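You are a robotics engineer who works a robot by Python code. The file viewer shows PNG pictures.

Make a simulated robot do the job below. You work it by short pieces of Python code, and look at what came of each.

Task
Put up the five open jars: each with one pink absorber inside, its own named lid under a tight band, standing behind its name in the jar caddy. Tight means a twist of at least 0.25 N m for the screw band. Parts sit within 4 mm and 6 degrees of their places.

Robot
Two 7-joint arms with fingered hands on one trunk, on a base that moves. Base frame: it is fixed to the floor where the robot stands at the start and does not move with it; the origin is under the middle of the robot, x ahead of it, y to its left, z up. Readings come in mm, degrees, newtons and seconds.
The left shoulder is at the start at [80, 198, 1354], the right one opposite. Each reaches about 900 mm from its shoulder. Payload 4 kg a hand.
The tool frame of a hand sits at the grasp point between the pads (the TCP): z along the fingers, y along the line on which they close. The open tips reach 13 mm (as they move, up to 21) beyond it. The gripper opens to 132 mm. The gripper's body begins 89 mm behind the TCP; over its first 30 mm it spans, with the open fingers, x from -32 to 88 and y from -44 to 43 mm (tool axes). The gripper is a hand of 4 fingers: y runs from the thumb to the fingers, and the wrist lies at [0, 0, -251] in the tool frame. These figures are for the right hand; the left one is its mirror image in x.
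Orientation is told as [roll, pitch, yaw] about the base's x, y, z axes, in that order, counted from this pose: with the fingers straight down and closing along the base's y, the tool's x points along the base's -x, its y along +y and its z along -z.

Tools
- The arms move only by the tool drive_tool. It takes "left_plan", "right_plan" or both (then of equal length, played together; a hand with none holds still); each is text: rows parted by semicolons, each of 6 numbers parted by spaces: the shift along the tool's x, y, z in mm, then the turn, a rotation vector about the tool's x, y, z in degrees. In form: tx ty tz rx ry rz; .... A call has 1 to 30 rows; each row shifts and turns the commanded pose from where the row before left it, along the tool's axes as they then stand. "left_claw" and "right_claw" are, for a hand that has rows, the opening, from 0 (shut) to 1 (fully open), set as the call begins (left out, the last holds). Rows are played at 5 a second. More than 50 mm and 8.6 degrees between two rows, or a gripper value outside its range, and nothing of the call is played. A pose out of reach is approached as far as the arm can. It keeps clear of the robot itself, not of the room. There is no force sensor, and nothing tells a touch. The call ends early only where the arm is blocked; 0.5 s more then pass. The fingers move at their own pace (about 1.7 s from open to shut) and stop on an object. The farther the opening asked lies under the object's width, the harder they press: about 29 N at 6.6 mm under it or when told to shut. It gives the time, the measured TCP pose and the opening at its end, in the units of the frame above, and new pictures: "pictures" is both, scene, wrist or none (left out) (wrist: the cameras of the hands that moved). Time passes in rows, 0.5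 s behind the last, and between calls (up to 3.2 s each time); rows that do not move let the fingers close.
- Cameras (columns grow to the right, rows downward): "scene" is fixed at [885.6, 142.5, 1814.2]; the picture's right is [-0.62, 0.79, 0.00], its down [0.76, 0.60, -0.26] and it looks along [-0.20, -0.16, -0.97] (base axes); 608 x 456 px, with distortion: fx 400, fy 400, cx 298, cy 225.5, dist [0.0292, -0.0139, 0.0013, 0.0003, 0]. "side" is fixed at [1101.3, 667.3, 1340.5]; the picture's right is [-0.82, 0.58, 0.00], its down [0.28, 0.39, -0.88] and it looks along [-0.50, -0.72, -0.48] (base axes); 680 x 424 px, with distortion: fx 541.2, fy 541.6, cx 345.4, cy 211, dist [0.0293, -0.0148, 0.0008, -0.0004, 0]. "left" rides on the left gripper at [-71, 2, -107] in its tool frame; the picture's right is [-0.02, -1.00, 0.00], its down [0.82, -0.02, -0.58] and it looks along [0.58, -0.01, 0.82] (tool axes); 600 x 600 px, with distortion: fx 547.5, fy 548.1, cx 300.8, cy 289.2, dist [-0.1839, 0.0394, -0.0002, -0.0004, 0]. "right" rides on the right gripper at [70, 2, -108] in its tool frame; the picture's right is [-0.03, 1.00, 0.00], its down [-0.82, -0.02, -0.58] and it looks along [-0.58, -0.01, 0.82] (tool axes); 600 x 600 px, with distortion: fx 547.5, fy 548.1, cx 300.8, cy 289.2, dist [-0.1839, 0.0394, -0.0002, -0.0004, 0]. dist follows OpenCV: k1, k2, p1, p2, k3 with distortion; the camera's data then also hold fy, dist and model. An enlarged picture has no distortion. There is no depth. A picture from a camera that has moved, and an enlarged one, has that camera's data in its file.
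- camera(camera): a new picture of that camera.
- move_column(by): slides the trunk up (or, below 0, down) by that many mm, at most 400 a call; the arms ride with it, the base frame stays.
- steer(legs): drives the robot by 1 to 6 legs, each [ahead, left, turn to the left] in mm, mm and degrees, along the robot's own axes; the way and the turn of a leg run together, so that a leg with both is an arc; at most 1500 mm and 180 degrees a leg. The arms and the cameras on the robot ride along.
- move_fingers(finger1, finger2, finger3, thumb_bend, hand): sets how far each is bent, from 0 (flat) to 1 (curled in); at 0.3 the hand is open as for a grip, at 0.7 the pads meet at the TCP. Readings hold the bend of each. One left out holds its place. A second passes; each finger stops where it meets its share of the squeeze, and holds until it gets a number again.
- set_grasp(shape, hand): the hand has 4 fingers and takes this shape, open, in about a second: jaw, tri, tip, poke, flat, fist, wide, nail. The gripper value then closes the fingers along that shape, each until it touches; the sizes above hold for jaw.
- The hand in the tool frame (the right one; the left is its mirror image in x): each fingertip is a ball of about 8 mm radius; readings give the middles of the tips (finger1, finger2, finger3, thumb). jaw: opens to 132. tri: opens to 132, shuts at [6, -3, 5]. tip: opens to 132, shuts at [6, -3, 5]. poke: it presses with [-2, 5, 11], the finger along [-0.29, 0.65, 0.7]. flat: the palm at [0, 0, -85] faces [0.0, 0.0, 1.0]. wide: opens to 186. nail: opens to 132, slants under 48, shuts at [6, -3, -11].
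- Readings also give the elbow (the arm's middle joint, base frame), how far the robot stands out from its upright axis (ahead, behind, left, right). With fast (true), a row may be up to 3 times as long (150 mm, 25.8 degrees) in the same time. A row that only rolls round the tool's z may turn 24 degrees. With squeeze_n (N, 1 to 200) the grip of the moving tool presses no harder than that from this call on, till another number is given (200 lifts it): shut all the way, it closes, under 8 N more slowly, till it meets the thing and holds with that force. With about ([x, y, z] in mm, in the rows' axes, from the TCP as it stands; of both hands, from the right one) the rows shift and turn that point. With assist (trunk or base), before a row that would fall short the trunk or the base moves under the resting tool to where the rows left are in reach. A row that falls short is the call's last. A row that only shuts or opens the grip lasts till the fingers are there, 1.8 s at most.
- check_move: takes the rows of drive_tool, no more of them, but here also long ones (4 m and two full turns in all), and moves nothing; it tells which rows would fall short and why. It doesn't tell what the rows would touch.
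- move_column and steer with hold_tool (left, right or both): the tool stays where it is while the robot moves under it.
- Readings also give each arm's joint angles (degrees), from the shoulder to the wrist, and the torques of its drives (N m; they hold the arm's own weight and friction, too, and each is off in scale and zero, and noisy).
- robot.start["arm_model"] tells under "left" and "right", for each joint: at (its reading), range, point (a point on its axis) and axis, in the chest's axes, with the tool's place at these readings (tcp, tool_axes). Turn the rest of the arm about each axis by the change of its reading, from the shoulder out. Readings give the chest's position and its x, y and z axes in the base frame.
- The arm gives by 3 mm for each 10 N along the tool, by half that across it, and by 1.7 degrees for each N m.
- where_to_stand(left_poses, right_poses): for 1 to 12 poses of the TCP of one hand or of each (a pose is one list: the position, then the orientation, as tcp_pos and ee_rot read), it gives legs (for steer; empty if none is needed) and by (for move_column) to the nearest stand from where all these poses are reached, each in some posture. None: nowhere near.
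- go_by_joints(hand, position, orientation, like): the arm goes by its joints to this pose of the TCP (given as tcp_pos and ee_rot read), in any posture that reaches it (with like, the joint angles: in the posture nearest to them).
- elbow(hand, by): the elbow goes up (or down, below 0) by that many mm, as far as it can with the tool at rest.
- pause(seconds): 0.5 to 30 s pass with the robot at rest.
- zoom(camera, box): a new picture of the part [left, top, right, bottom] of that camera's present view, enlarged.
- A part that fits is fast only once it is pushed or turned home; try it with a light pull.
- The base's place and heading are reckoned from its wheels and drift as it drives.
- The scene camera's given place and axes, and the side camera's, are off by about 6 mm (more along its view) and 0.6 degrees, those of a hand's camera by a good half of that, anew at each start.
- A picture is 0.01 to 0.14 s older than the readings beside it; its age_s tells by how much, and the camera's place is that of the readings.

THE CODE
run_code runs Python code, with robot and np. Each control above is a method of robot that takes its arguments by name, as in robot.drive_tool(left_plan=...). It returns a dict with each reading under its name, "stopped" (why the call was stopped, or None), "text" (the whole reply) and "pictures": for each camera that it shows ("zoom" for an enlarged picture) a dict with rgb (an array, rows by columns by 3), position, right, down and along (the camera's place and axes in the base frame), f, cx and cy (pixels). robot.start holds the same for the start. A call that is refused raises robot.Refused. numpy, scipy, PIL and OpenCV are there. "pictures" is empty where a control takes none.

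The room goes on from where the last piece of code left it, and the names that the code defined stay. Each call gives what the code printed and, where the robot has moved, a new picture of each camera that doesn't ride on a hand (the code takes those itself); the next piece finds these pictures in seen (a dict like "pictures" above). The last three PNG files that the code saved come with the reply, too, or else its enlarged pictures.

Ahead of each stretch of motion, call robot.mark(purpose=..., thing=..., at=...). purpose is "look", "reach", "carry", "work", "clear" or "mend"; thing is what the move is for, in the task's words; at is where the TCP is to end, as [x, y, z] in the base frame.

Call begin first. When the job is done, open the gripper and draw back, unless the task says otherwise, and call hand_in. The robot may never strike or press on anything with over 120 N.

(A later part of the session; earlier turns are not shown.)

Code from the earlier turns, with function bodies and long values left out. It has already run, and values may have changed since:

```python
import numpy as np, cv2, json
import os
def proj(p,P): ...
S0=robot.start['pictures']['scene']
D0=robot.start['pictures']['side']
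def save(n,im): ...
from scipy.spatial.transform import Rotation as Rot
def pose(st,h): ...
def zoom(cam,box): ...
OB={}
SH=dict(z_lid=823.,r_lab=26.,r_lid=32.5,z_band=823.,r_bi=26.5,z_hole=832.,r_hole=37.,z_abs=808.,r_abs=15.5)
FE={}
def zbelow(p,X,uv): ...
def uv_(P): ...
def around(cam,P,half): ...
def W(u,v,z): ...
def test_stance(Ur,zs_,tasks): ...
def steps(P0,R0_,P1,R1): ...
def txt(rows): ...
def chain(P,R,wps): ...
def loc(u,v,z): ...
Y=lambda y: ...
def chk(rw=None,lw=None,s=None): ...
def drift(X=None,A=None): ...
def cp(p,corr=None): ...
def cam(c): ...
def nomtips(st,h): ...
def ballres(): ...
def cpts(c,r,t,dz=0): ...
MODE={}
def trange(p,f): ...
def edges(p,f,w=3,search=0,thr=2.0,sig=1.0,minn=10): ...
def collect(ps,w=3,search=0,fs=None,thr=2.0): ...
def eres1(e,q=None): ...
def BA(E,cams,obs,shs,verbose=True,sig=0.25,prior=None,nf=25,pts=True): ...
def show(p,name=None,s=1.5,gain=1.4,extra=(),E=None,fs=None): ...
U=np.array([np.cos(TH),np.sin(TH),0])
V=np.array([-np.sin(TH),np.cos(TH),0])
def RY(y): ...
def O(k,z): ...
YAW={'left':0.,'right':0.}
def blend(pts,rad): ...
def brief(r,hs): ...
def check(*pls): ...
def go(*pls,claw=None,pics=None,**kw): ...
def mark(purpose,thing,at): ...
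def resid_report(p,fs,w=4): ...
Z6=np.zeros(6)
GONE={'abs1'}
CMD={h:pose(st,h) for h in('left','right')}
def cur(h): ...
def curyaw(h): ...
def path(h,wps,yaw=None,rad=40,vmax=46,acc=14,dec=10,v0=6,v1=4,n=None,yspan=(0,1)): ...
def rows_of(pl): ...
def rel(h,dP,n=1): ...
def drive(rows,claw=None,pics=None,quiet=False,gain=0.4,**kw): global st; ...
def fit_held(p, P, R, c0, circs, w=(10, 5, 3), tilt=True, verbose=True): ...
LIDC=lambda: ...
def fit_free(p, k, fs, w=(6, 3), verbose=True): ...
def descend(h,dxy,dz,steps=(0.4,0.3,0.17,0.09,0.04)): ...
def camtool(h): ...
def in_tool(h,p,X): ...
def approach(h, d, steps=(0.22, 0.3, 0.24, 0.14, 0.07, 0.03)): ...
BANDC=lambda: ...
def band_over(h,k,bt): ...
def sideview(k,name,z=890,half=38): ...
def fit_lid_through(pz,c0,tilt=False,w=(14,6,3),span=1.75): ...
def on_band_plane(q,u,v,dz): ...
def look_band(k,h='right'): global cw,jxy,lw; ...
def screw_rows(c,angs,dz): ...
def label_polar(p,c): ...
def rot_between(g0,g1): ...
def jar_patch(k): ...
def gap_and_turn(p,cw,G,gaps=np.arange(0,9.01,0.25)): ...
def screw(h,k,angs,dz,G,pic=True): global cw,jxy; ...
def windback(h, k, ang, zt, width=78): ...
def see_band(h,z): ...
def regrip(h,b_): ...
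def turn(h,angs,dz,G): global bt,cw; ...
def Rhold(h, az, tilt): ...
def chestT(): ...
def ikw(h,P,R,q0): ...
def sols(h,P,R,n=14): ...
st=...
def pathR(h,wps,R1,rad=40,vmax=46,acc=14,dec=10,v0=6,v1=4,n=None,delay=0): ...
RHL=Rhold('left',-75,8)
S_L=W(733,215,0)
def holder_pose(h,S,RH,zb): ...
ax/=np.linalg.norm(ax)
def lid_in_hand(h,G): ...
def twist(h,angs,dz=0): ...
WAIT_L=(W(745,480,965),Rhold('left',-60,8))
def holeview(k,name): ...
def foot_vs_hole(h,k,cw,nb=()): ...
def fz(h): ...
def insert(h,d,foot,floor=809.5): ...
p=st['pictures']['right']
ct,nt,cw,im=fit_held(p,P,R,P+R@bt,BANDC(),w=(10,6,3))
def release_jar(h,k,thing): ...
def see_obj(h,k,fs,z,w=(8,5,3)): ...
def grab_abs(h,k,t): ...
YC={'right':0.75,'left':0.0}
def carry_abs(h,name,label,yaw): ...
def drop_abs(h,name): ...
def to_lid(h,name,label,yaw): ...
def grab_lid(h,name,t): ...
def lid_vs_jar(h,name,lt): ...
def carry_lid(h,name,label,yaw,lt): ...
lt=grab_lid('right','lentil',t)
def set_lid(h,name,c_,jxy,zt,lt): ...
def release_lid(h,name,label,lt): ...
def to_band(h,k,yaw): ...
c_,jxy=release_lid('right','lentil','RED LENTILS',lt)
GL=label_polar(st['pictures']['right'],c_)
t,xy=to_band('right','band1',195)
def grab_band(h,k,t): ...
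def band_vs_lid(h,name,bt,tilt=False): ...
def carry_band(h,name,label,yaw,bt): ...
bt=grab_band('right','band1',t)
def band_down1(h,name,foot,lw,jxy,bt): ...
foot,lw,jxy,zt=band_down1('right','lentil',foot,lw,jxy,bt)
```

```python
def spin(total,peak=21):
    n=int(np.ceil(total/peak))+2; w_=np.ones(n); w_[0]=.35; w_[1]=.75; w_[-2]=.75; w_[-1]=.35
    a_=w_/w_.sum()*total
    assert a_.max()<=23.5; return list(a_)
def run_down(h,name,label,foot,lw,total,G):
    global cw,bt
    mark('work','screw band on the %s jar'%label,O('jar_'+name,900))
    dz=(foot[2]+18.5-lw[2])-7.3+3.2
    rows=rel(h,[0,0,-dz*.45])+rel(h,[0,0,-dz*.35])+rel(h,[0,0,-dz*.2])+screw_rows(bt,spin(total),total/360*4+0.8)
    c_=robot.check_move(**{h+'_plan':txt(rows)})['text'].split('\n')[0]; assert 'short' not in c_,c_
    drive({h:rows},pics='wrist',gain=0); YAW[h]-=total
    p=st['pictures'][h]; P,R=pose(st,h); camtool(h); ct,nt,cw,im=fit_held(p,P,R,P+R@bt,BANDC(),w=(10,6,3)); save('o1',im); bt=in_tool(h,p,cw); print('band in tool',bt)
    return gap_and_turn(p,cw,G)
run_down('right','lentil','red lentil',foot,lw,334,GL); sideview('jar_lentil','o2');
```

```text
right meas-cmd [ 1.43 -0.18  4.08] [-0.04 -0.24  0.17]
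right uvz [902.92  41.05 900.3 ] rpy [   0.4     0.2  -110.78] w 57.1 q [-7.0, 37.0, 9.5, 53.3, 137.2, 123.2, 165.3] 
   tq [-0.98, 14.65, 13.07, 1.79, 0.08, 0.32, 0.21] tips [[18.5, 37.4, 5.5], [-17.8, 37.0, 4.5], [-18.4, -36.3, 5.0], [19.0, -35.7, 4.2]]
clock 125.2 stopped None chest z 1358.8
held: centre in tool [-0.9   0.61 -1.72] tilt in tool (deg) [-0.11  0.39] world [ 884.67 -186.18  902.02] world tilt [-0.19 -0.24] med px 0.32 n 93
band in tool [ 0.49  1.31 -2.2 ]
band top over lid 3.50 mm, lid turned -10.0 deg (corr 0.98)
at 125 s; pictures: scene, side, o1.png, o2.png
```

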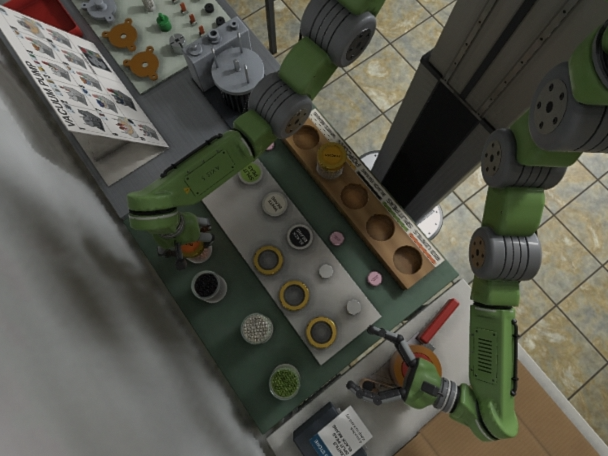

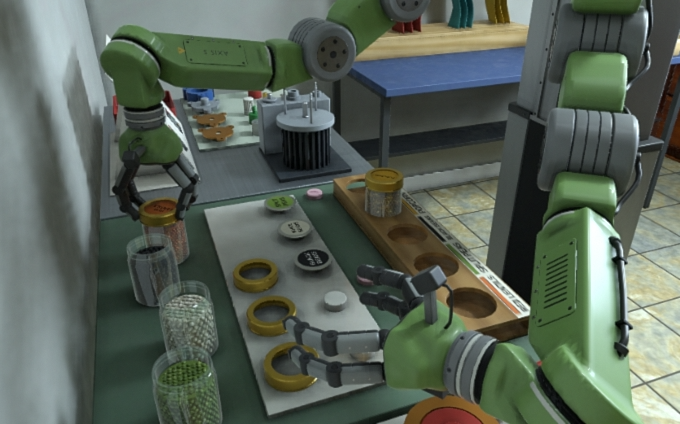

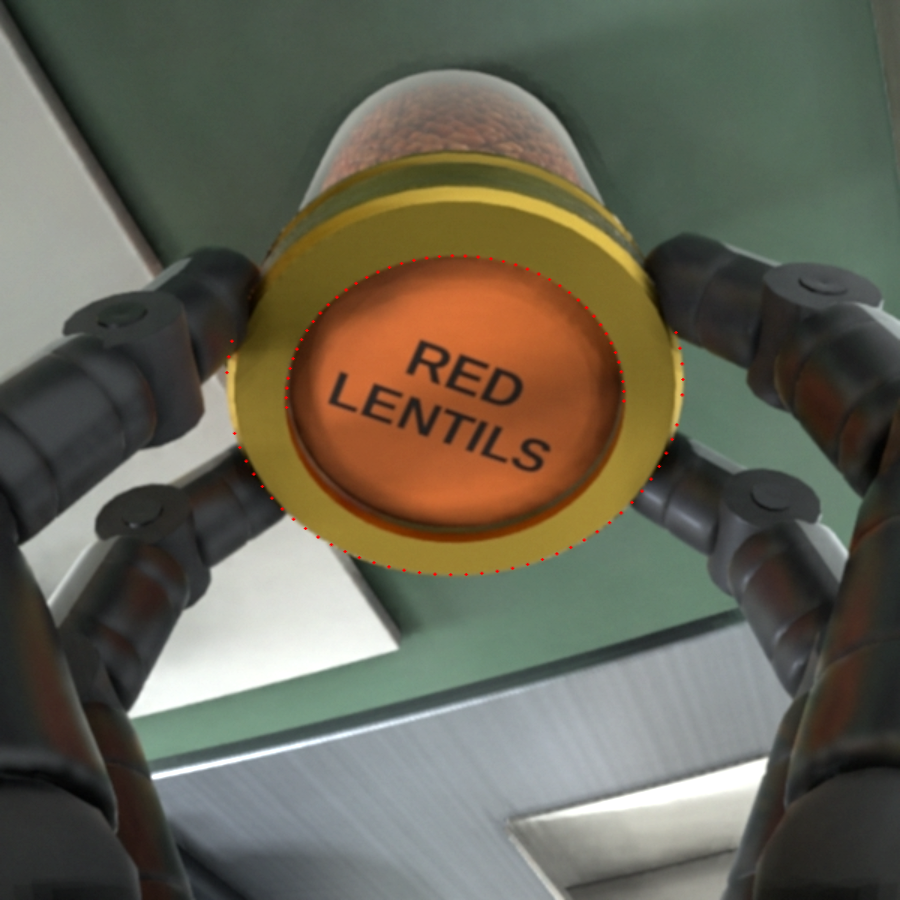

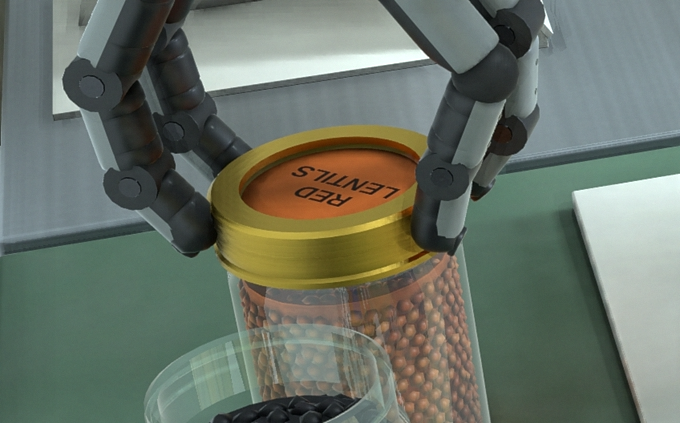

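```python
def light_pull(h,name,label,G):
    global cw,bt
    mark('work','%s jar, light pull on its band'%label,O('jar_'+name,910))
    drive({h:rel(h,[0,0,fz(h)+9],3)},pics='wrist',gain=0.6)
    p=st['pictures'][h]; P,R=pose(st,h); camtool(h); ct,nt,cw,im=fit_held(p,P,R,P+R@bt,BANDC(),w=(10,6,3)); save('o1',im); bt=in_tool(h,p,cw)
    return gap_and_turn(p,cw,G)
light_pull('right','lentil','red lentil',GL); sideview('jar_lentil','o2',z=860,half=50);
```

```text
right meas-cmd [-0.87  1.12 -1.6 ] [-0.04 -0.24  0.07]
right uvz [900.37  41.73 907.7 ] rpy [   0.4     0.2  -110.88] w 56.9 q [-7.1, 36.1, 11.0, 54.3, 135.6, 125.8, 163.9] 
   tq [-2.03, 18.78, 19.32, 4.11, -0.07, 0.24, 0.22] tips [[18.5, 37.4, 5.5], [-17.8, 37.0, 4.5], [-18.4, -36.3, 5.0], [19.0, -35.2, 4.7]]
clock 126.3 stopped None chest z 1358.2
held: centre in tool [-0.22  1.94 -1.54] tilt in tool (deg) [-0.23 -0.01] world [ 883.84 -185.1   909.26] world tilt [-0.58 -0.12] med px 0.3 n 92
band top over lid 3.50 mm, lid turned -10.5 deg (corr 0.98)
at 126 s; pictures: scene, side, o1.png, o2.png
```

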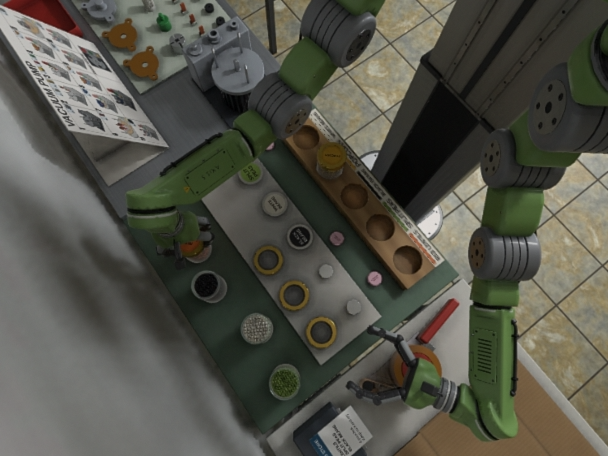

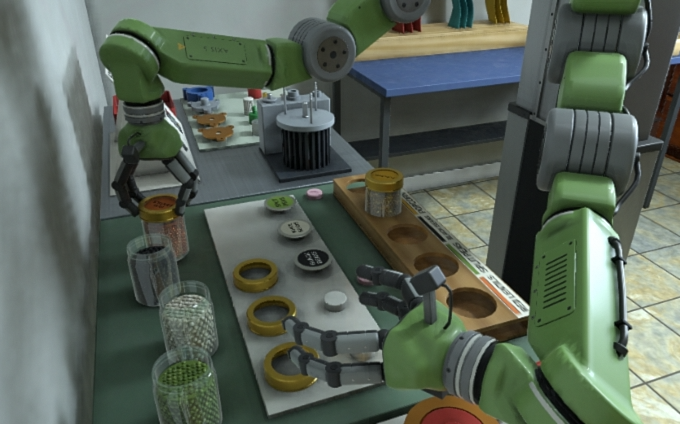

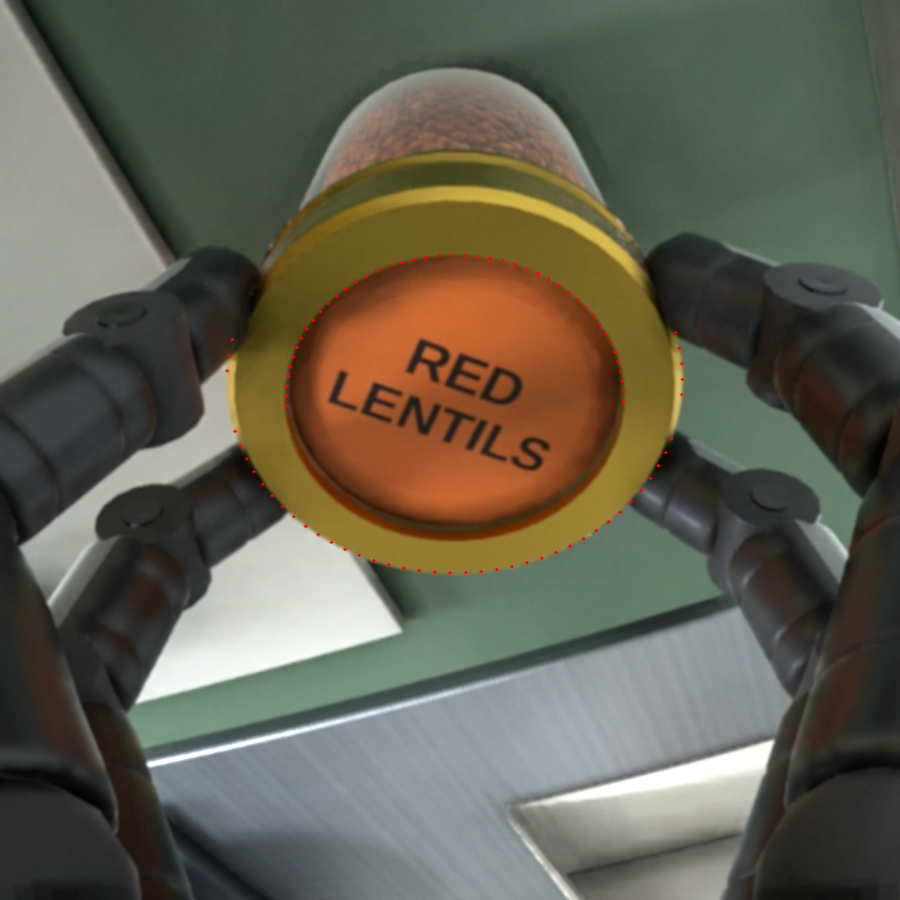

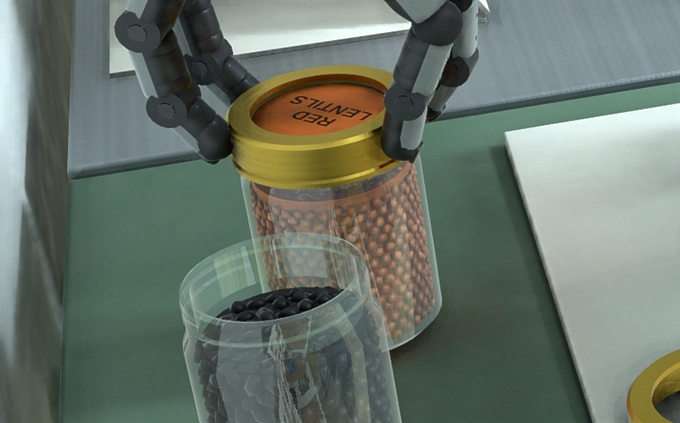

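```python
def path_roll(h,wps,yaw,ymax=12,yspan=(0,1),n=None,**kw):
    P0,R0_=CMD[h]; y0=curyaw(h); N=max(int(np.ceil(abs(yaw-y0)/ymax/(yspan[1]-yspan[0]))),n or 0)
    pl=path(h,wps,yaw=y0,n=N,**kw); N=len(pl['wps']); f=np.arange(1,N+1)/N
    fy=np.clip((f-yspan[0])/(yspan[1]-yspan[0]),0,1); fy=0.5*fy+0.5*(3*fy**2-2*fy**3)
    pl['wps']=[(pl['wps'][i][0],R0_@Rot.from_rotvec([0,0,-np.radians(yaw-y0)*fy[i]]).as_matrix()) for i in range(N)]; pl['yaw']=yaw
    return pl
def to_holder(h,o,name,label,S,RH,yaw,via=()):
    ax=RH[:,2]*[1,1,0]; ax/=np.linalg.norm(ax); P=CMD[h][0]
    zt=900+98.5+1.2+bt[2]
    pr=path_roll(h,[P+[0,0,88]-25*U]+list(via)+[S+130*ax+[0,0,zt],S+[0,0,zt]-RY(yaw)@np.r_[bt[:2],0]],yaw,rad=70,vmax=36,acc=8,dec=6,v0=5,v1=3,yspan=(0.05,0.92))
    HP=holder_pose(o,S,RH,900); kw=dict(rad=70,vmax=30,acc=6,dec=3,v0=4,v1=2)
    pl=pathR(o,[HP-120*ax+[0,0,8],HP],RH,**kw); pl=pathR(o,[HP-120*ax+[0,0,8],HP],RH,delay=max(0,len(pr['wps'])+1-len(pl['wps'])),**kw)
    print(len(pr['wps']),len(pl['wps']))
    mark('carry','%s jar to the holding hand'%label,S+[0,0,zt])
    go(pl,pr,pics='wrist')
    Pr,Rr=pose(st,h); Pl,Rl=pose(st,o); jc=Pr+Rr@np.r_[bt[:2],bt[2]+65.5]; j=Rl.T@(jc-Pl); print('jar axis in holder tool',j)
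    save('o1',np.clip(cv2.resize(st['pictures'][o]['rgb'],None,fx=1.5,fy=1.5)*1.4,0,255).astype(np.uint8))
    return j
j=to_holder('right','left','lentil','red lentil',S_L,RHL,90)
p=lid_in_hand('right',GL); save('o2',p['rgb'])
```

```text
20 21
Traceback (most recent call last):
  File "code79", line 20, in <module>
    j=to_holder('right','left','lentil','red lentil',S_L,RHL,90)
  File "code79", line 16, in to_holder
    go(pl,pr,pics='wrist')
    ~~^^^^^^^^^^^^^^^^^^^^
  File "code28", line 60, in go
    r=drive({p['h']:rows_of(p) for p in pls},claw,pics,**kw)
  File "code36", line 38, in drive
    st=robot.drive_tool(**a_)
Refused: row 4 steps farther than a row can; nothing moved
at 126 s; pictures: scene, side
```

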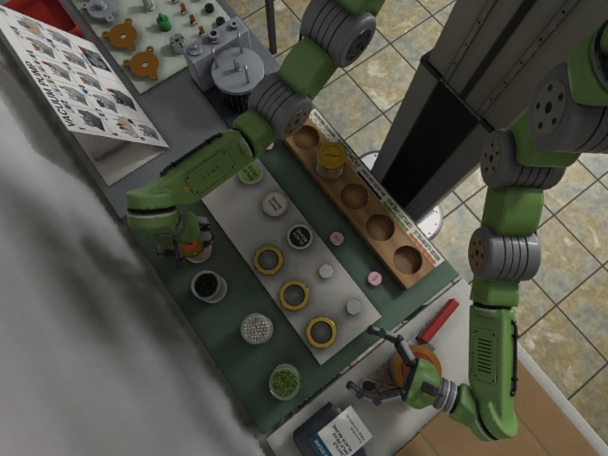

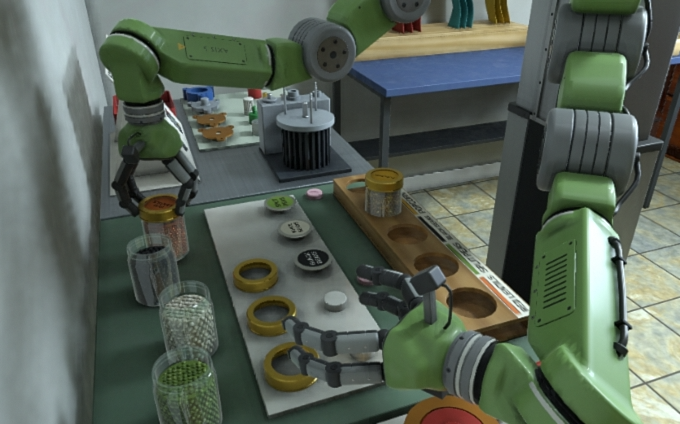

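```python
def to_holder(h,o,name,label,S,RH,yaw,via=()):
    ax=RH[:,2]*[1,1,0]; ax/=np.linalg.norm(ax); P=CMD[h][0]
    zt=900+98.5+1.2+bt[2]
    pr=path(h,[P+[0,0,88]-25*U]+list(via)+[S+130*ax+[0,0,zt],S+[0,0,zt]-RY(yaw)@np.r_[bt[:2],0]],yaw,rad=70,vmax=36,acc=8,dec=6,v0=5,v1=3)
    HP=holder_pose(o,S,RH,900); kw=dict(rad=70,vmax=30,acc=6,dec=3,v0=4,v1=2)
    pl=pathR(o,[HP-120*ax+[0,0,8],HP],RH,**kw); pl=pathR(o,[HP-120*ax+[0,0,8],HP],RH,delay=max(0,len(pr['wps'])+1-len(pl['wps'])),**kw)
    print(len(pr['wps']),len(pl['wps']))
    mark('carry','%s jar to the holding hand'%label,S+[0,0,zt])
    go(pl,pr,pics='wrist')
    Pr,Rr=pose(st,h); Pl,Rl=pose(st,o); jc=Pr+Rr@np.r_[bt[:2],bt[2]+65.5]; j=Rl.T@(jc-Pl); print('jar axis in holder tool',j)
    save('o1',np.clip(cv2.resize(st['pictures'][o]['rgb'],None,fx=1.5,fy=1.5)*1.4,0,255).astype(np.uint8))
    return j
j=to_holder('right','left','lentil','red lentil',S_L,RHL,62)
p=lid_in_hand('right',GL); save('o2',p['rgb'])
```

```text
23 24
left meas-cmd [-0.72 -0.16 -2.62] [-0.01  0.29 -0.36]
right meas-cmd [ 0.41 -0.41  1.23] [ 0.15 -0.28 -0.08]
left uvz [731.57 217.54 930.8 ] rpy [ -2.1  -82.   -73.28] w 96.9 q [15.9, -22.7, 50.5, 48.9, 116.8, -108.9, 21.7] 
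   tq [0.74, 6.07, 10.71, 5.8, 0.96, 0.28, 0.05] tips [[-17.7, 58.5, 4.8], [17.8, 57.4, 5.7], [17.3, -57.7, 4.9], [-18.2, -58.0, 4.9]]
right uvz [734.82 214.55 999.1 ] rpy [-0.1  -0.3  61.92] w 56.9 q [-32.2, -4.2, 74.6, 41.7, 121.4, 146.1, 1.8] 
   tq [-1.14, 13.41, 19.87, 4.06, -0.13, 0.16, 0.21] tips [[18.5, 37.4, 5.5], [-17.8, 37.0, 4.5], [-18.4, -36.3, 5.0], [19.0, -35.2, 4.7]]
clock 131.7 stopped None chest z 1359.1
left rows 24 err [-0.72 -0.16 -2.62]
right rows 23 err [ 0.41 -0.41  1.23]
jar axis in holder tool [-5.01  1.44  2.38]
lid in world 163.0 (corr 0.78) hand yaw 61.9 (cmd 62.0) -> hand minus lid -101.1; band in tool [ 0.43  1.18 -1.86] tilt [-0.07  0.03]
at 132 s; pictures: scene, side, o1.png, o2.png
```

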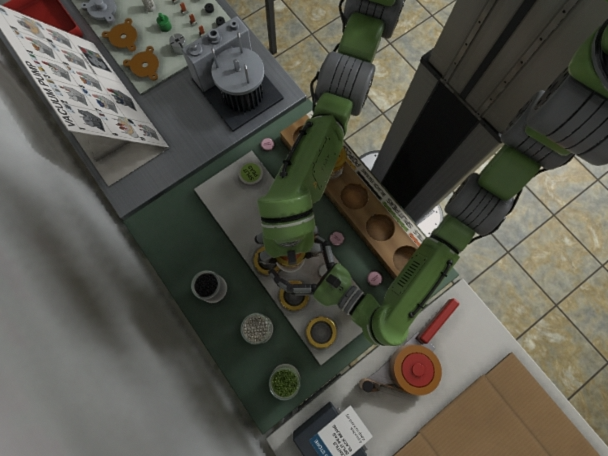

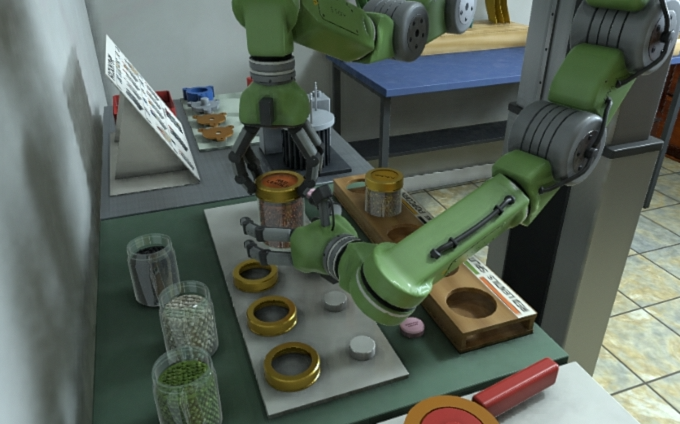

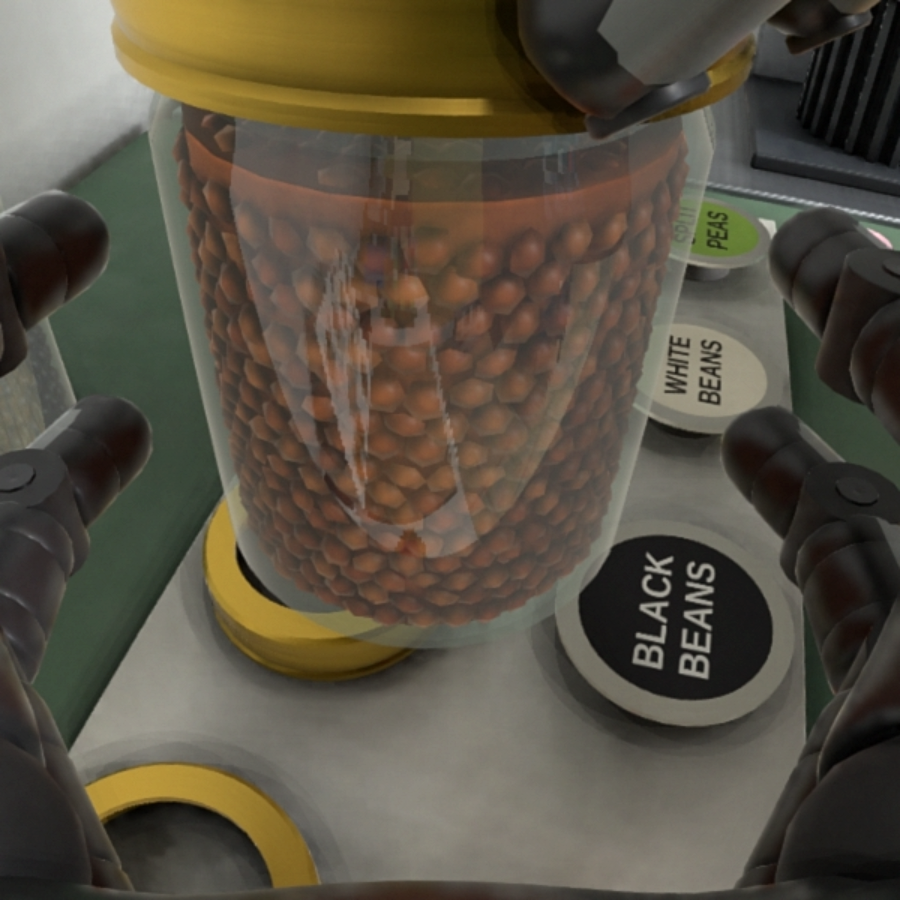

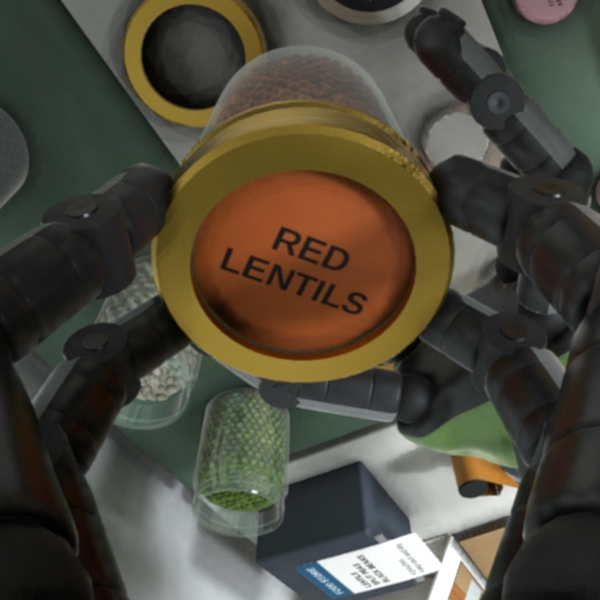

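```python
def tighten(h,o,label,S,first,G,sgn=1):
    mark('work','screw band on the %s jar, held by the other hand'%label,S+[0,0,997])
    drive({o:[Z6]*2},claw={o:0},squeeze_n=200,gain=0,quiet=True); print('holder width',st[o+'_grip_width'])
    assert 57<st[o+'_grip_width']<68
    base=BASE7[h]; twist(h,spin(first,19),first/360*4); tot=first
    for i in range(6):
        tq=sgn*(st[h+'_joint torques'][6]-base); print('turned',tot,'twist',round(tq,2))
        if tq>0.55 or abs(st[h+'_joint angles'][6])>163: break
        a_=9.0 if tq<0.15 else max(3.0,(0.8-tq)/0.075)
        twist(h,[a_/2,a_/2],0.05); tot+=a_
    return lid_in_hand(h,G)
BASE7={'right':0.21,'left':-0.04}
p=tighten('right','left','red lentil',S_L,130,GL); save('o1',p['rgb'])
```

```text
holder width 61.0
tq right [0.62, 12.87, 19.47, 3.92, -0.34, 0.25, 0.26] left [2.24, 7.25, 10.6, 5.23, 0.94, 0.7, 0.07] q7 128.6
turned 130 twist 0.05
tq right [-0.07, 12.91, 19.09, 3.39, -0.43, 0.29, 0.46] left [2.35, 8.2, 10.72, 5.26, 0.98, 0.95, 0.12] q7 135.8
turned 139.0 twist 0.25
tq right [0.97, 13.5, 19.39, 3.8, -0.66, 0.45, 1.02] left [1.89, 8.03, 10.25, 5.65, 1.22, 1.23, 0.19] q7 140.6
turned 146.33333333333334 twist 0.81
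lid in world 159.0 (corr 0.93) hand yaw -82.8 (cmd -84.4) -> hand minus lid -241.8; band in tool [ 0.31  1.12 -1.88] tilt [-0.72 -0.45]
at 139 s; pictures: scene, side, o1.png
```

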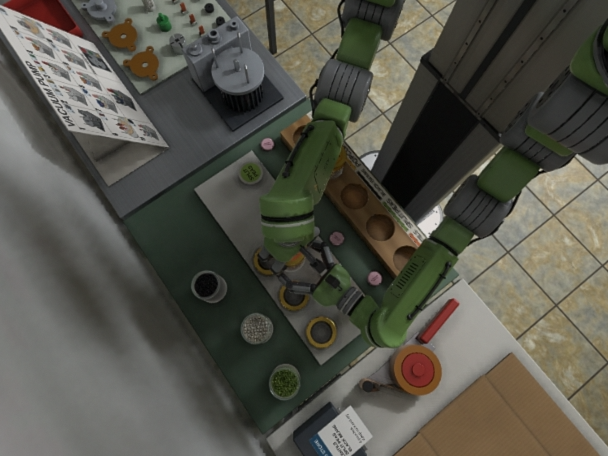

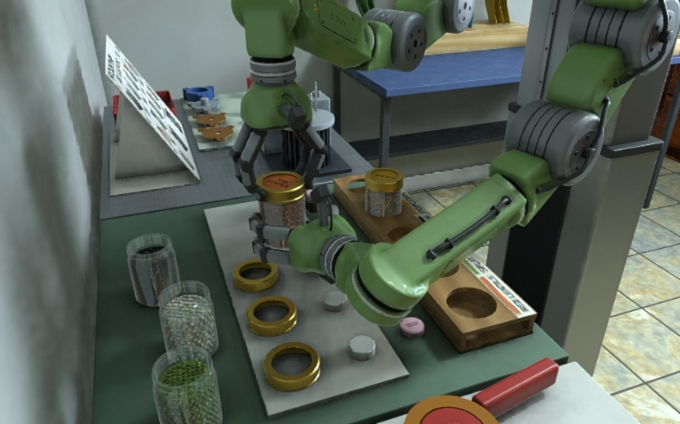

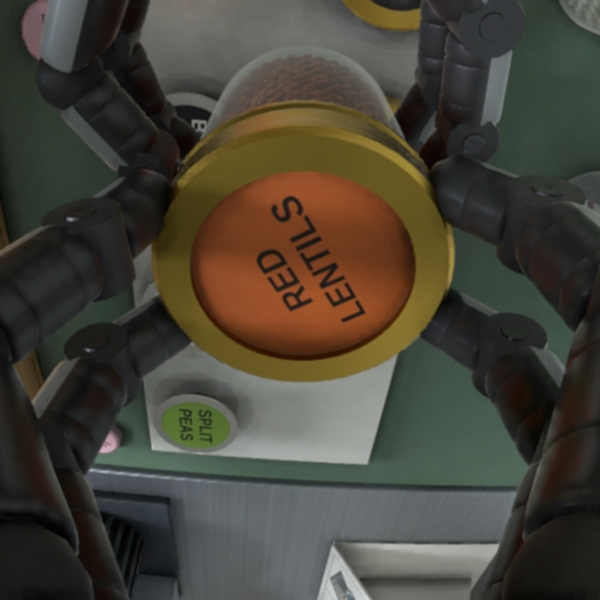

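```python
def hand_pts(h,P,R,w=100):
    y=w/2+8; sx=-1 if h=='left' else 1
    L_=[(x,s*yy,z,11) for x in(-18,18) for s in(-1,1) for yy,z in((y,5),(y+4,-15),(y+2,-40),(y*.5+15,-62),(30,-85))]+[(0,0,-105,45),(0,0,-150,35),(0,0,-200,45),(0,0,-251,55),(70*sx,0,-108,19)]
    A_=np.array(L_,float); return P+A_[:,:3]@R.T,A_[:,3]
def clearance(plw,plo,jar=True):
    n=max(len(plw['wps']),len(plo['wps'])); out=[]
    for i in range(n):
        Pw,Rw=plw['wps'][min(i,len(plw['wps'])-1)]; Po,Ro=plo['wps'][min(i,len(plo['wps'])-1)]
        X,r=hand_pts(plo['h'],Po,Ro); Xw,rw=hand_pts(plw['h'],Pw,Rw,60)
        d=(np.linalg.norm(X[:,None]-Xw[None],axis=2)-r[:,None]-rw[None]).min()
        if jar:
            dr=np.linalg.norm(X[:,:2]-Pw[:2],axis=1)-36; dz=np.maximum(np.maximum(X[:,2]-(Pw[2]+3),(Pw[2]-97)-X[:,2]),0)
            d=min(d,(np.hypot(np.maximum(dr,0),dz)-r).min())
        out.append(round(d))
    return out
WAIT2=(W(720,520,965),Rhold('left',-58,8))
P=CMD['right'][0]; H=O('hole4',0)
for WT in (WAIT_L,WAIT2):
    pl=pathR('left',[CMD['left'][0]-120*ax+[0,0,10],WT[0]],WT[1],rad=80,v0=12,acc=14,vmax=40,dec=7)
    pr=path('right',[P+35*ax-15*U,W(600,215,975),H+45*U-55*V+[0,0,955],H+[0,0,953],H+[0,0,942]-RY(0)@np.r_[bt[:2],0]],yaw=0,rad=[30,70,60,10],vmax=32,acc=5,dec=5,v0=2.5,v1=2.5)
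    print(len(pl['wps']),len(pr['wps']),clearance(pr,pl))
    pr2=dict(pr,wps=pr['wps']+[(H+[0,0,905],RY(0))]); print(check(pl,pr2))
```

```text
10 17 [11, 28, 59, 87, 108, 123, 136, 146, 150, 145, 133, 128, 130, 136, 140, 144, 146]
every row is in reach
11 17 [11, 27, 59, 87, 110, 128, 144, 155, 159, 157, 148, 137, 133, 133, 136, 139, 140]
every row is in reach
at 139 s; pictures: scene, side
```

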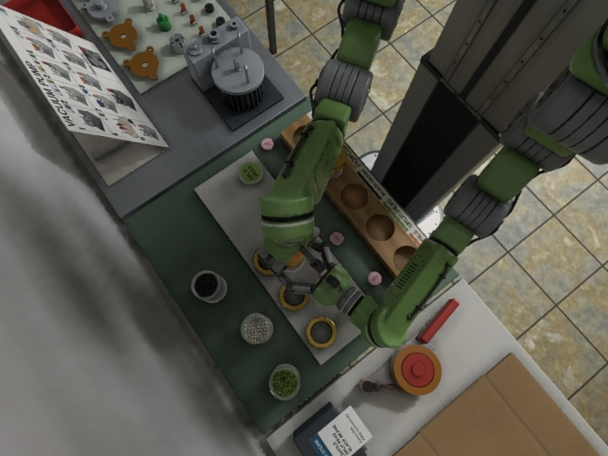

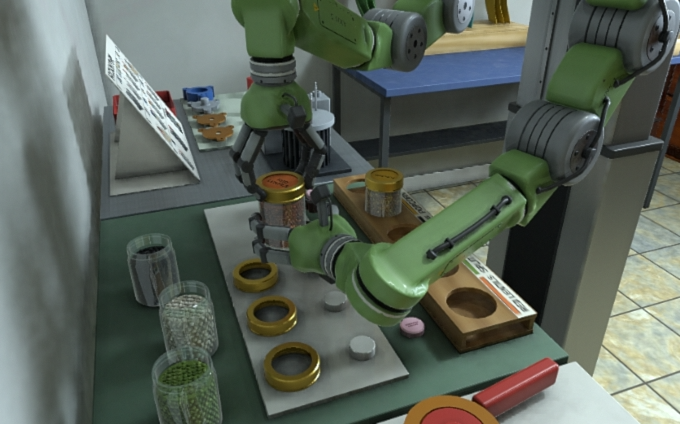

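```python
def holder_open(o,label):
    mark('clear',label+' jar, holding hand',CMD[o][0]); drive({o:[Z6]*2},claw={o:100},gain=0.3,quiet=True)
def over_hole(h,k,nb):
    global cw
    p=st['pictures'][h]; P,R=pose(st,h); camtool(h)
    ct,nt,cw,im=fit_held(p,P,R,P+R@bt,BANDC(),w=(10,6,3)); d=foot_vs_hole(h,k,cw,nb)
    return d,0.5*(cw[2]+P[2]-bt[2])-98.5
holder_open('left','red lentil')
pl=pathR('left',[CMD['left'][0]-120*ax+[0,0,10],WAIT2[0]],WAIT2[1],rad=80,v0=12,acc=14,vmax=40,dec=7)
mark('carry','red lentil jar into the caddy behind RED LENTILS',O('hole4',908))
go(pl,pr,pics='wrist')
d,footz=over_hole('right','hole4',('hole3',)); print(footz)
```

```text
left meas-cmd [-0.81 -0.12  0.4 ] [-0.07 -0.11 -0.19]
right meas-cmd [ 0.08 -0.49  1.3 ] [-0.02 -0.1   0.02]
left uvz [719.24 519.68 965.4 ] rpy [  0.6  -82.1  -58.78] w 100.8 q [56.2, -0.3, 47.1, 31.1, 135.1, -146.4, 42.2] 
   tq [0.54, 11.6, 11.84, 5.03, 0.86, 0.55, 0.0] tips [[-18.0, 58.0, 6.3], [18.4, 57.7, 6.1], [18.1, -58.1, 4.8], [-18.5, -57.8, 4.9]]
right uvz [497.66 382.38 943.3 ] rpy [ 0.   -0.1   0.02] w 57.2 q [-69.9, -9.4, 69.1, 47.9, 128.0, 137.2, 108.3] 
   tq [-1.48, 12.76, 19.24, 3.8, -0.08, 0.16, 0.22] tips [[18.5, 37.4, 5.5], [-17.6, 35.5, 4.3], [-18.4, -36.3, 5.0], [17.7, -35.9, 3.6]]
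clock 145.4 stopped None chest z 1357.7
left rows 11 err [-0.81 -0.12  0.4 ]
right rows 17 err [ 0.08 -0.49  1.3 ]
held: centre in tool [-0.83  0.93 -0.9 ] tilt in tool (deg) [-0.44  0.08] world [578.23 247.1  944.2 ] world tilt [ 0.35 -0.  ] med px 0.27 n 94
held seen at [577.15 247.16] shift [-1.09  0.06] [('held:side', 25, 0.14), ('held:near', 24, 0.06)]
hole shift [0.57 0.65] med 0.11 foot - hole [-0.39 -1.7 ] foot z 845.6993525788082
846.1633506740716
at 145 s; pictures: scene, side, o1.png
```

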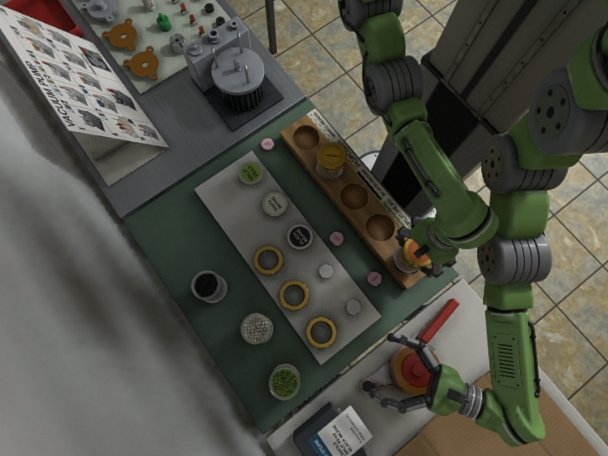

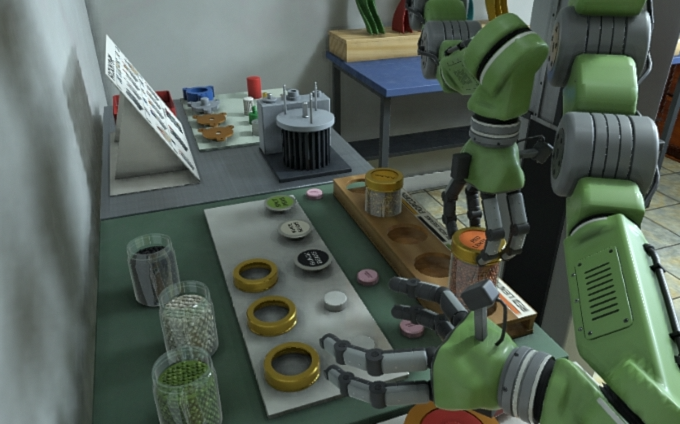

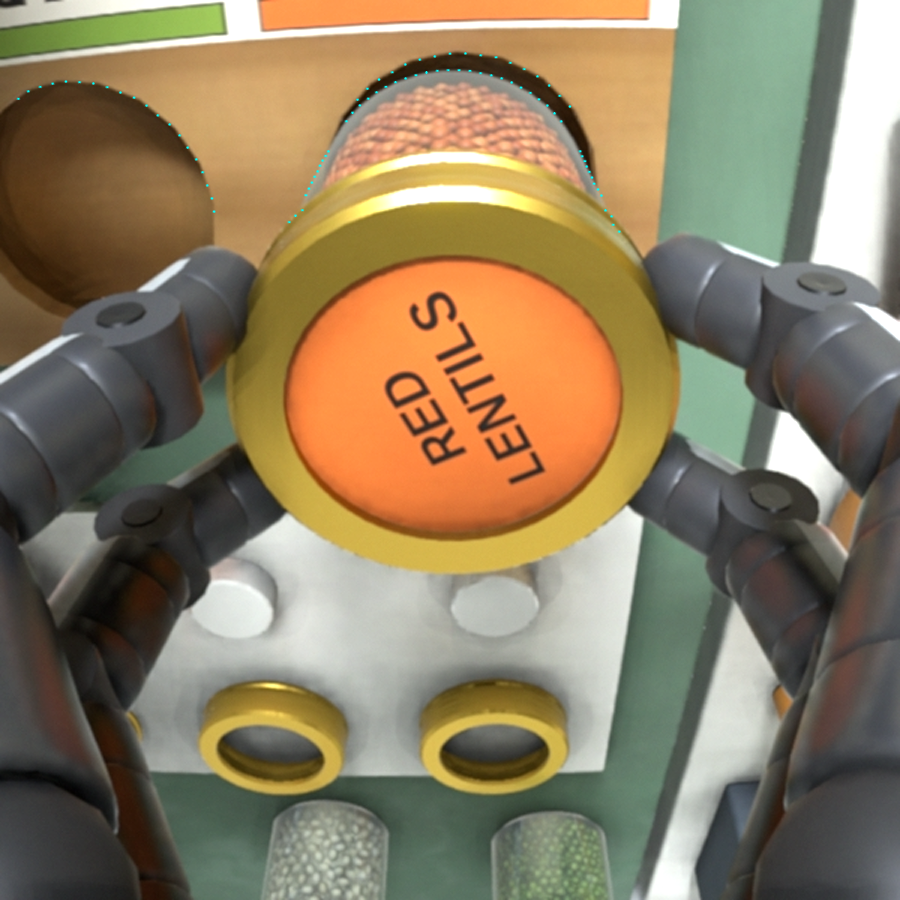

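```python
def insert(h,d,foot,floor=811.6):
    z0=fz(h); tq0=np.array(st[h+'_joint torques'])
    first=foot-833
    drive({h:descend(h,d*0.9,-first,steps=(0.15,0.25,0.3,0.3))},gain=0,quiet=True)
    print('entered: give',round(fz(h)-z0,1),'dtq',np.array(st[h+'_joint torques'])-tq0)
    assert fz(h)-z0<2.6,'caught at the hole'
    drive({h:descend(h,(0,0),-(833-floor+1.2),steps=(0.3,0.3,0.22,0.12,0.06))},gain=0,pics='wrist')
    print('down: give',round(fz(h)-z0,1),'dtq',np.array(st[h+'_joint torques'])-tq0)
    p=st['pictures'][h]; P,R=pose(st,h); ct,nt,c_,im=fit_held(p,P,R,P+R@bt,BANDC(),w=(10,6,3)); save('o1',im)
insert('right',d,footz)
```

```text
entered: give -0.0 dtq [ 0.14 -0.56  0.61  0.13  0.1   0.06 -0.04]
right meas-cmd [-1.1  -0.13  0.94] [0.01 0.04 0.01]
right uvz [496.46 383.82 907.7 ] rpy [0.   0.   0.02] w 57.2 q [-70.1, -8.0, 61.9, 50.0, 132.4, 130.7, 112.9] 
   tq [-1.4, 12.46, 19.43, 4.29, -0.08, 0.11, 0.25] tips [[18.5, 37.4, 5.5], [-17.6, 35.5, 4.3], [-18.4, -36.3, 5.0], [17.7, -35.9, 3.6]]
clock 148.2 stopped None chest z 1357.7
down: give 0.2 dtq [ 0.08 -0.3   0.19  0.49  0.   -0.05  0.03]
held: centre in tool [-1.01  1.08  0.5 ] tilt in tool (deg) [0.17 0.18] world [577.65 248.89 907.2 ] world tilt [-0.12  0.21] med px 0.3 n 93
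at 148 s; pictures: scene, side, o1.png
```

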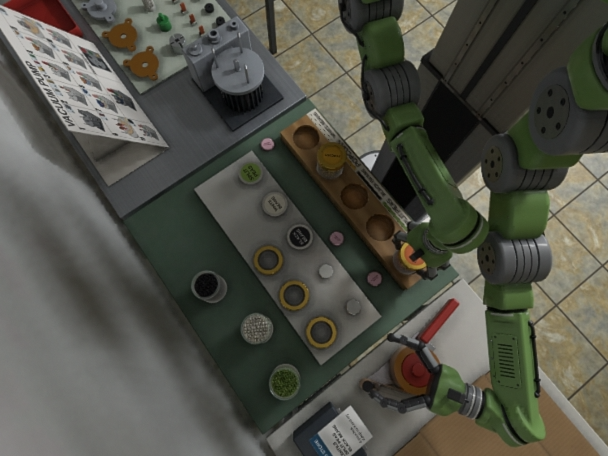

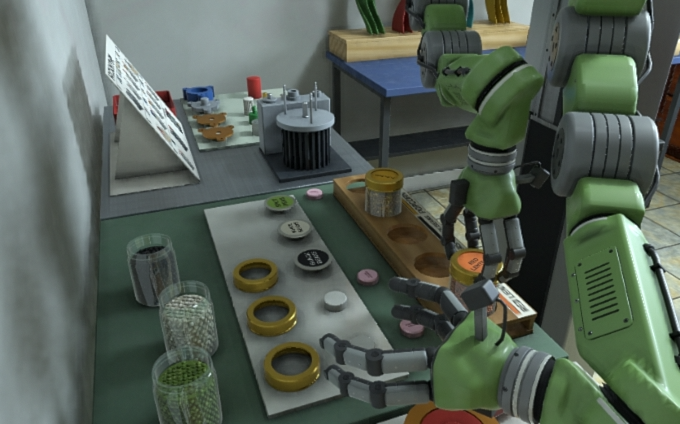

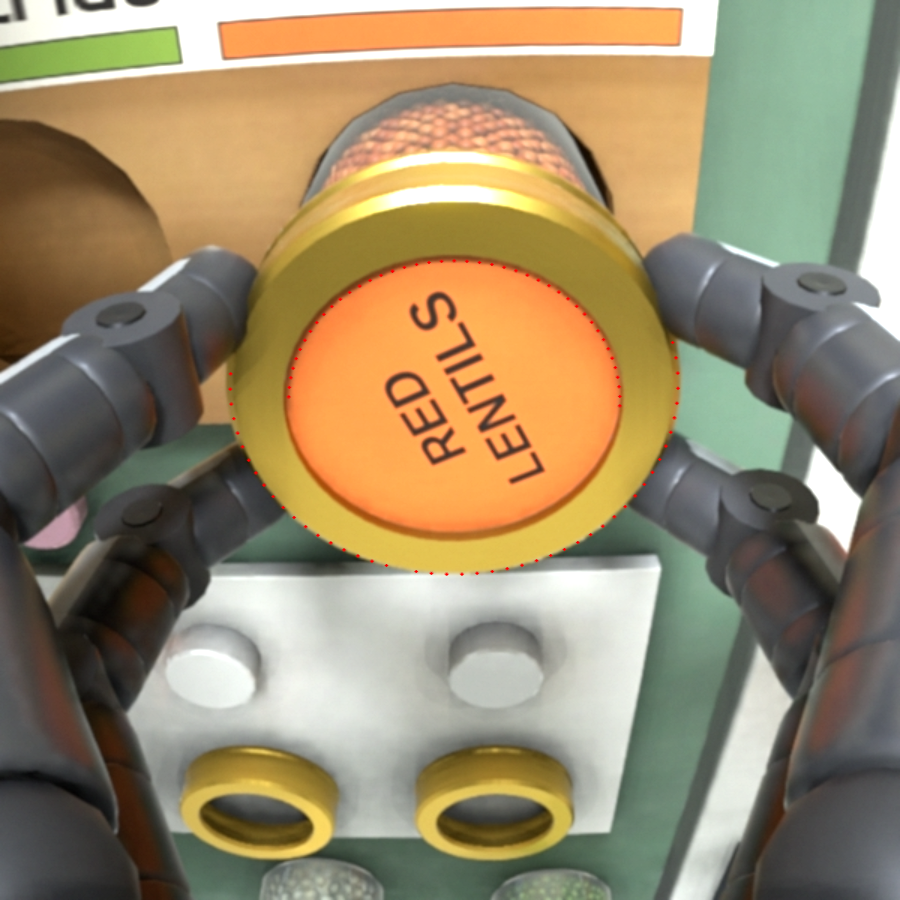

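```python
z0=fz('right'); tq0=np.array(st['right_joint torques'])
drive({'right':rel('right',[0,0,-3.0],2)},gain=0); print('give',fz('right')-z0,np.array(st['right_joint torques'])-tq0)
def measure_standing(k,name,z0=909):
    OB['fin']=OB[k].copy(); SH['z_f']=z0; SH['z_fo']=z0-0.9
    FE['fin:in']=('fin','z_f','r_bi'); FE['fin:far']=('fin','z_fo','r_band'); MODE['fin:far']='far'
    ps=[]
    for c_,p0,hf in (('scene',S0,28),('side',D0,34)):
        u,v=proj(cp(p0),O(k,900))[0]; ps.append(zoom(c_,[u-hf,v-hf,u+hf,v+hf]))
    for w in (14,8,4,3):
        E_=collect(ps,w=w,fs=['fin:far'],thr=1.0)+collect(ps[:1],w=min(w,6),fs=['fin:in'],thr=1.0)
        BA(E_,[],['fin'],['z_fo'],verbose=False,sig=0.3,prior=lambda: SH.__setitem__('z_f',SH['z_fo']+0.9) or np.zeros(1))
    print(k,'band centre - hole',OB['fin']-OB[k],'band top z',round(SH['z_fo']+0.9,1),[round(float(e_['med']),2) for e_ in E_])
    ims=[show(p,None,s=1,gain=1.6,fs=['fin:in','fin:far'],E=E_) for p in ps]; save(name,np.hstack([im[:420] for im in ims])); return ims
measure_standing('hole1','o1');
```

```text
right meas-cmd [ 0.2  -1.03  3.04] [0.01 0.04 0.01]
right uvz [497.94 383.28 906.8 ] rpy [0.   0.   0.02] w 57.2 q [-70.0, -7.7, 61.6, 49.9, 132.6, 130.5, 113.0] 
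   tq [-1.79, 11.38, 17.88, 3.22, -0.04, 0.15, 0.18] tips [[18.5, 37.4, 5.5], [-17.6, 35.5, 4.3], [-18.4, -36.3, 5.0], [17.7, -35.9, 3.6]]
clock 149.1 stopped None chest z 1357.7
give 2.100000664771869 [-0.39 -1.08 -1.55 -1.07  0.04  0.04 -0.07]
hole1 band centre - hole [0.51 0.56] band top z 907.7 [0.25, 0.46, 0.33]
at 149 s; pictures: scene, side, o1.png
```

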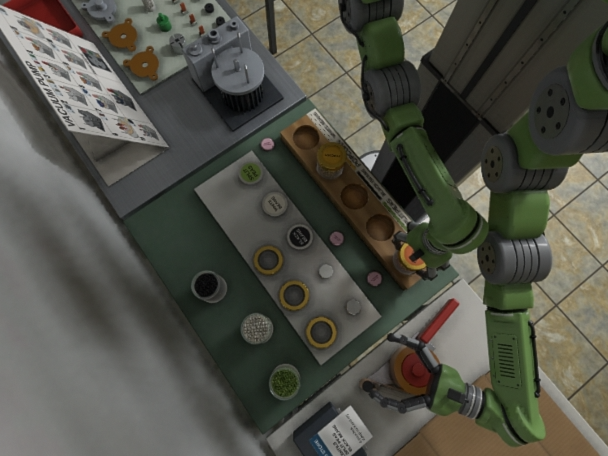

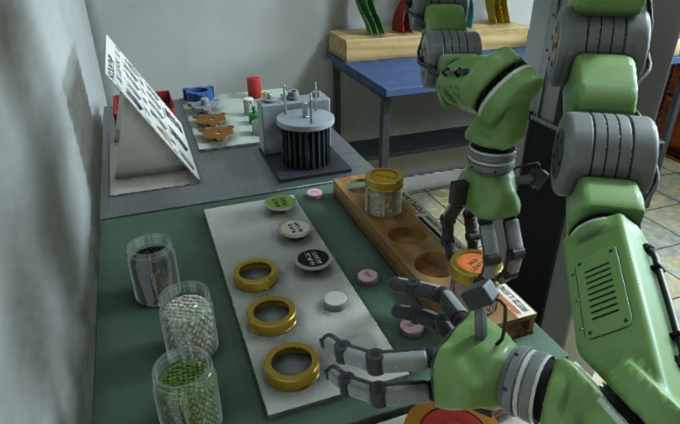

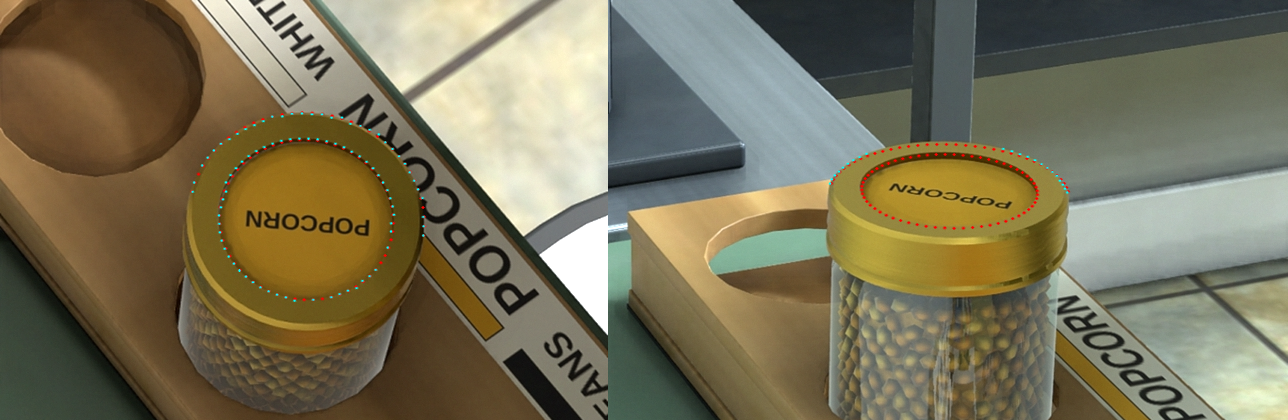

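```python
release_jar('right','hole4','red lentil jar'); GONE.add('jar_lentil')
def to_abs(h,k,yaw):
    P=CMD[h][0]; Ab=O(k,0)
    mark('reach','pink absorber',O(k,814.3))
    go(path(h,[P+[0,0,36],Ab+[0,0,940],Ab+[0,0,856]],yaw=yaw,rad=[18,50],v0=5,acc=10,v1=4),pics='wrist')
    return see_obj(h,k,['far','near'],811.1)
t,xy=to_abs('right','abs3',0)
```

```text
right meas-cmd [-0.48  0.57 -0.2 ] [0.   0.   0.02]
right uvz [597.3  232.98 855.8 ] rpy [0.   0.   0.02] w 78.1 q [-46.4, -27.7, 66.0, 59.9, 138.2, 121.5, 94.9] 
   tq [-1.01, 7.84, 15.38, 3.31, -0.02, 0.14, 0.23] tips [[18.2, 46.9, 6.5], [-17.7, 46.6, 4.9], [-18.1, -47.2, 5.7], [19.7, -47.1, 4.8]]
clock 152.6 stopped None chest z 1357.7
right rows 10 err [-0.47  0.57 -0.2 ]
abs3 seen at [638.05  77.23] shift [1.08 0.9 ] [('abs3:near', 24, 0.15)]
abs3 in tool [-2.62  1.1  43.69]
at 153 s; pictures: scene, side, o1.png
```

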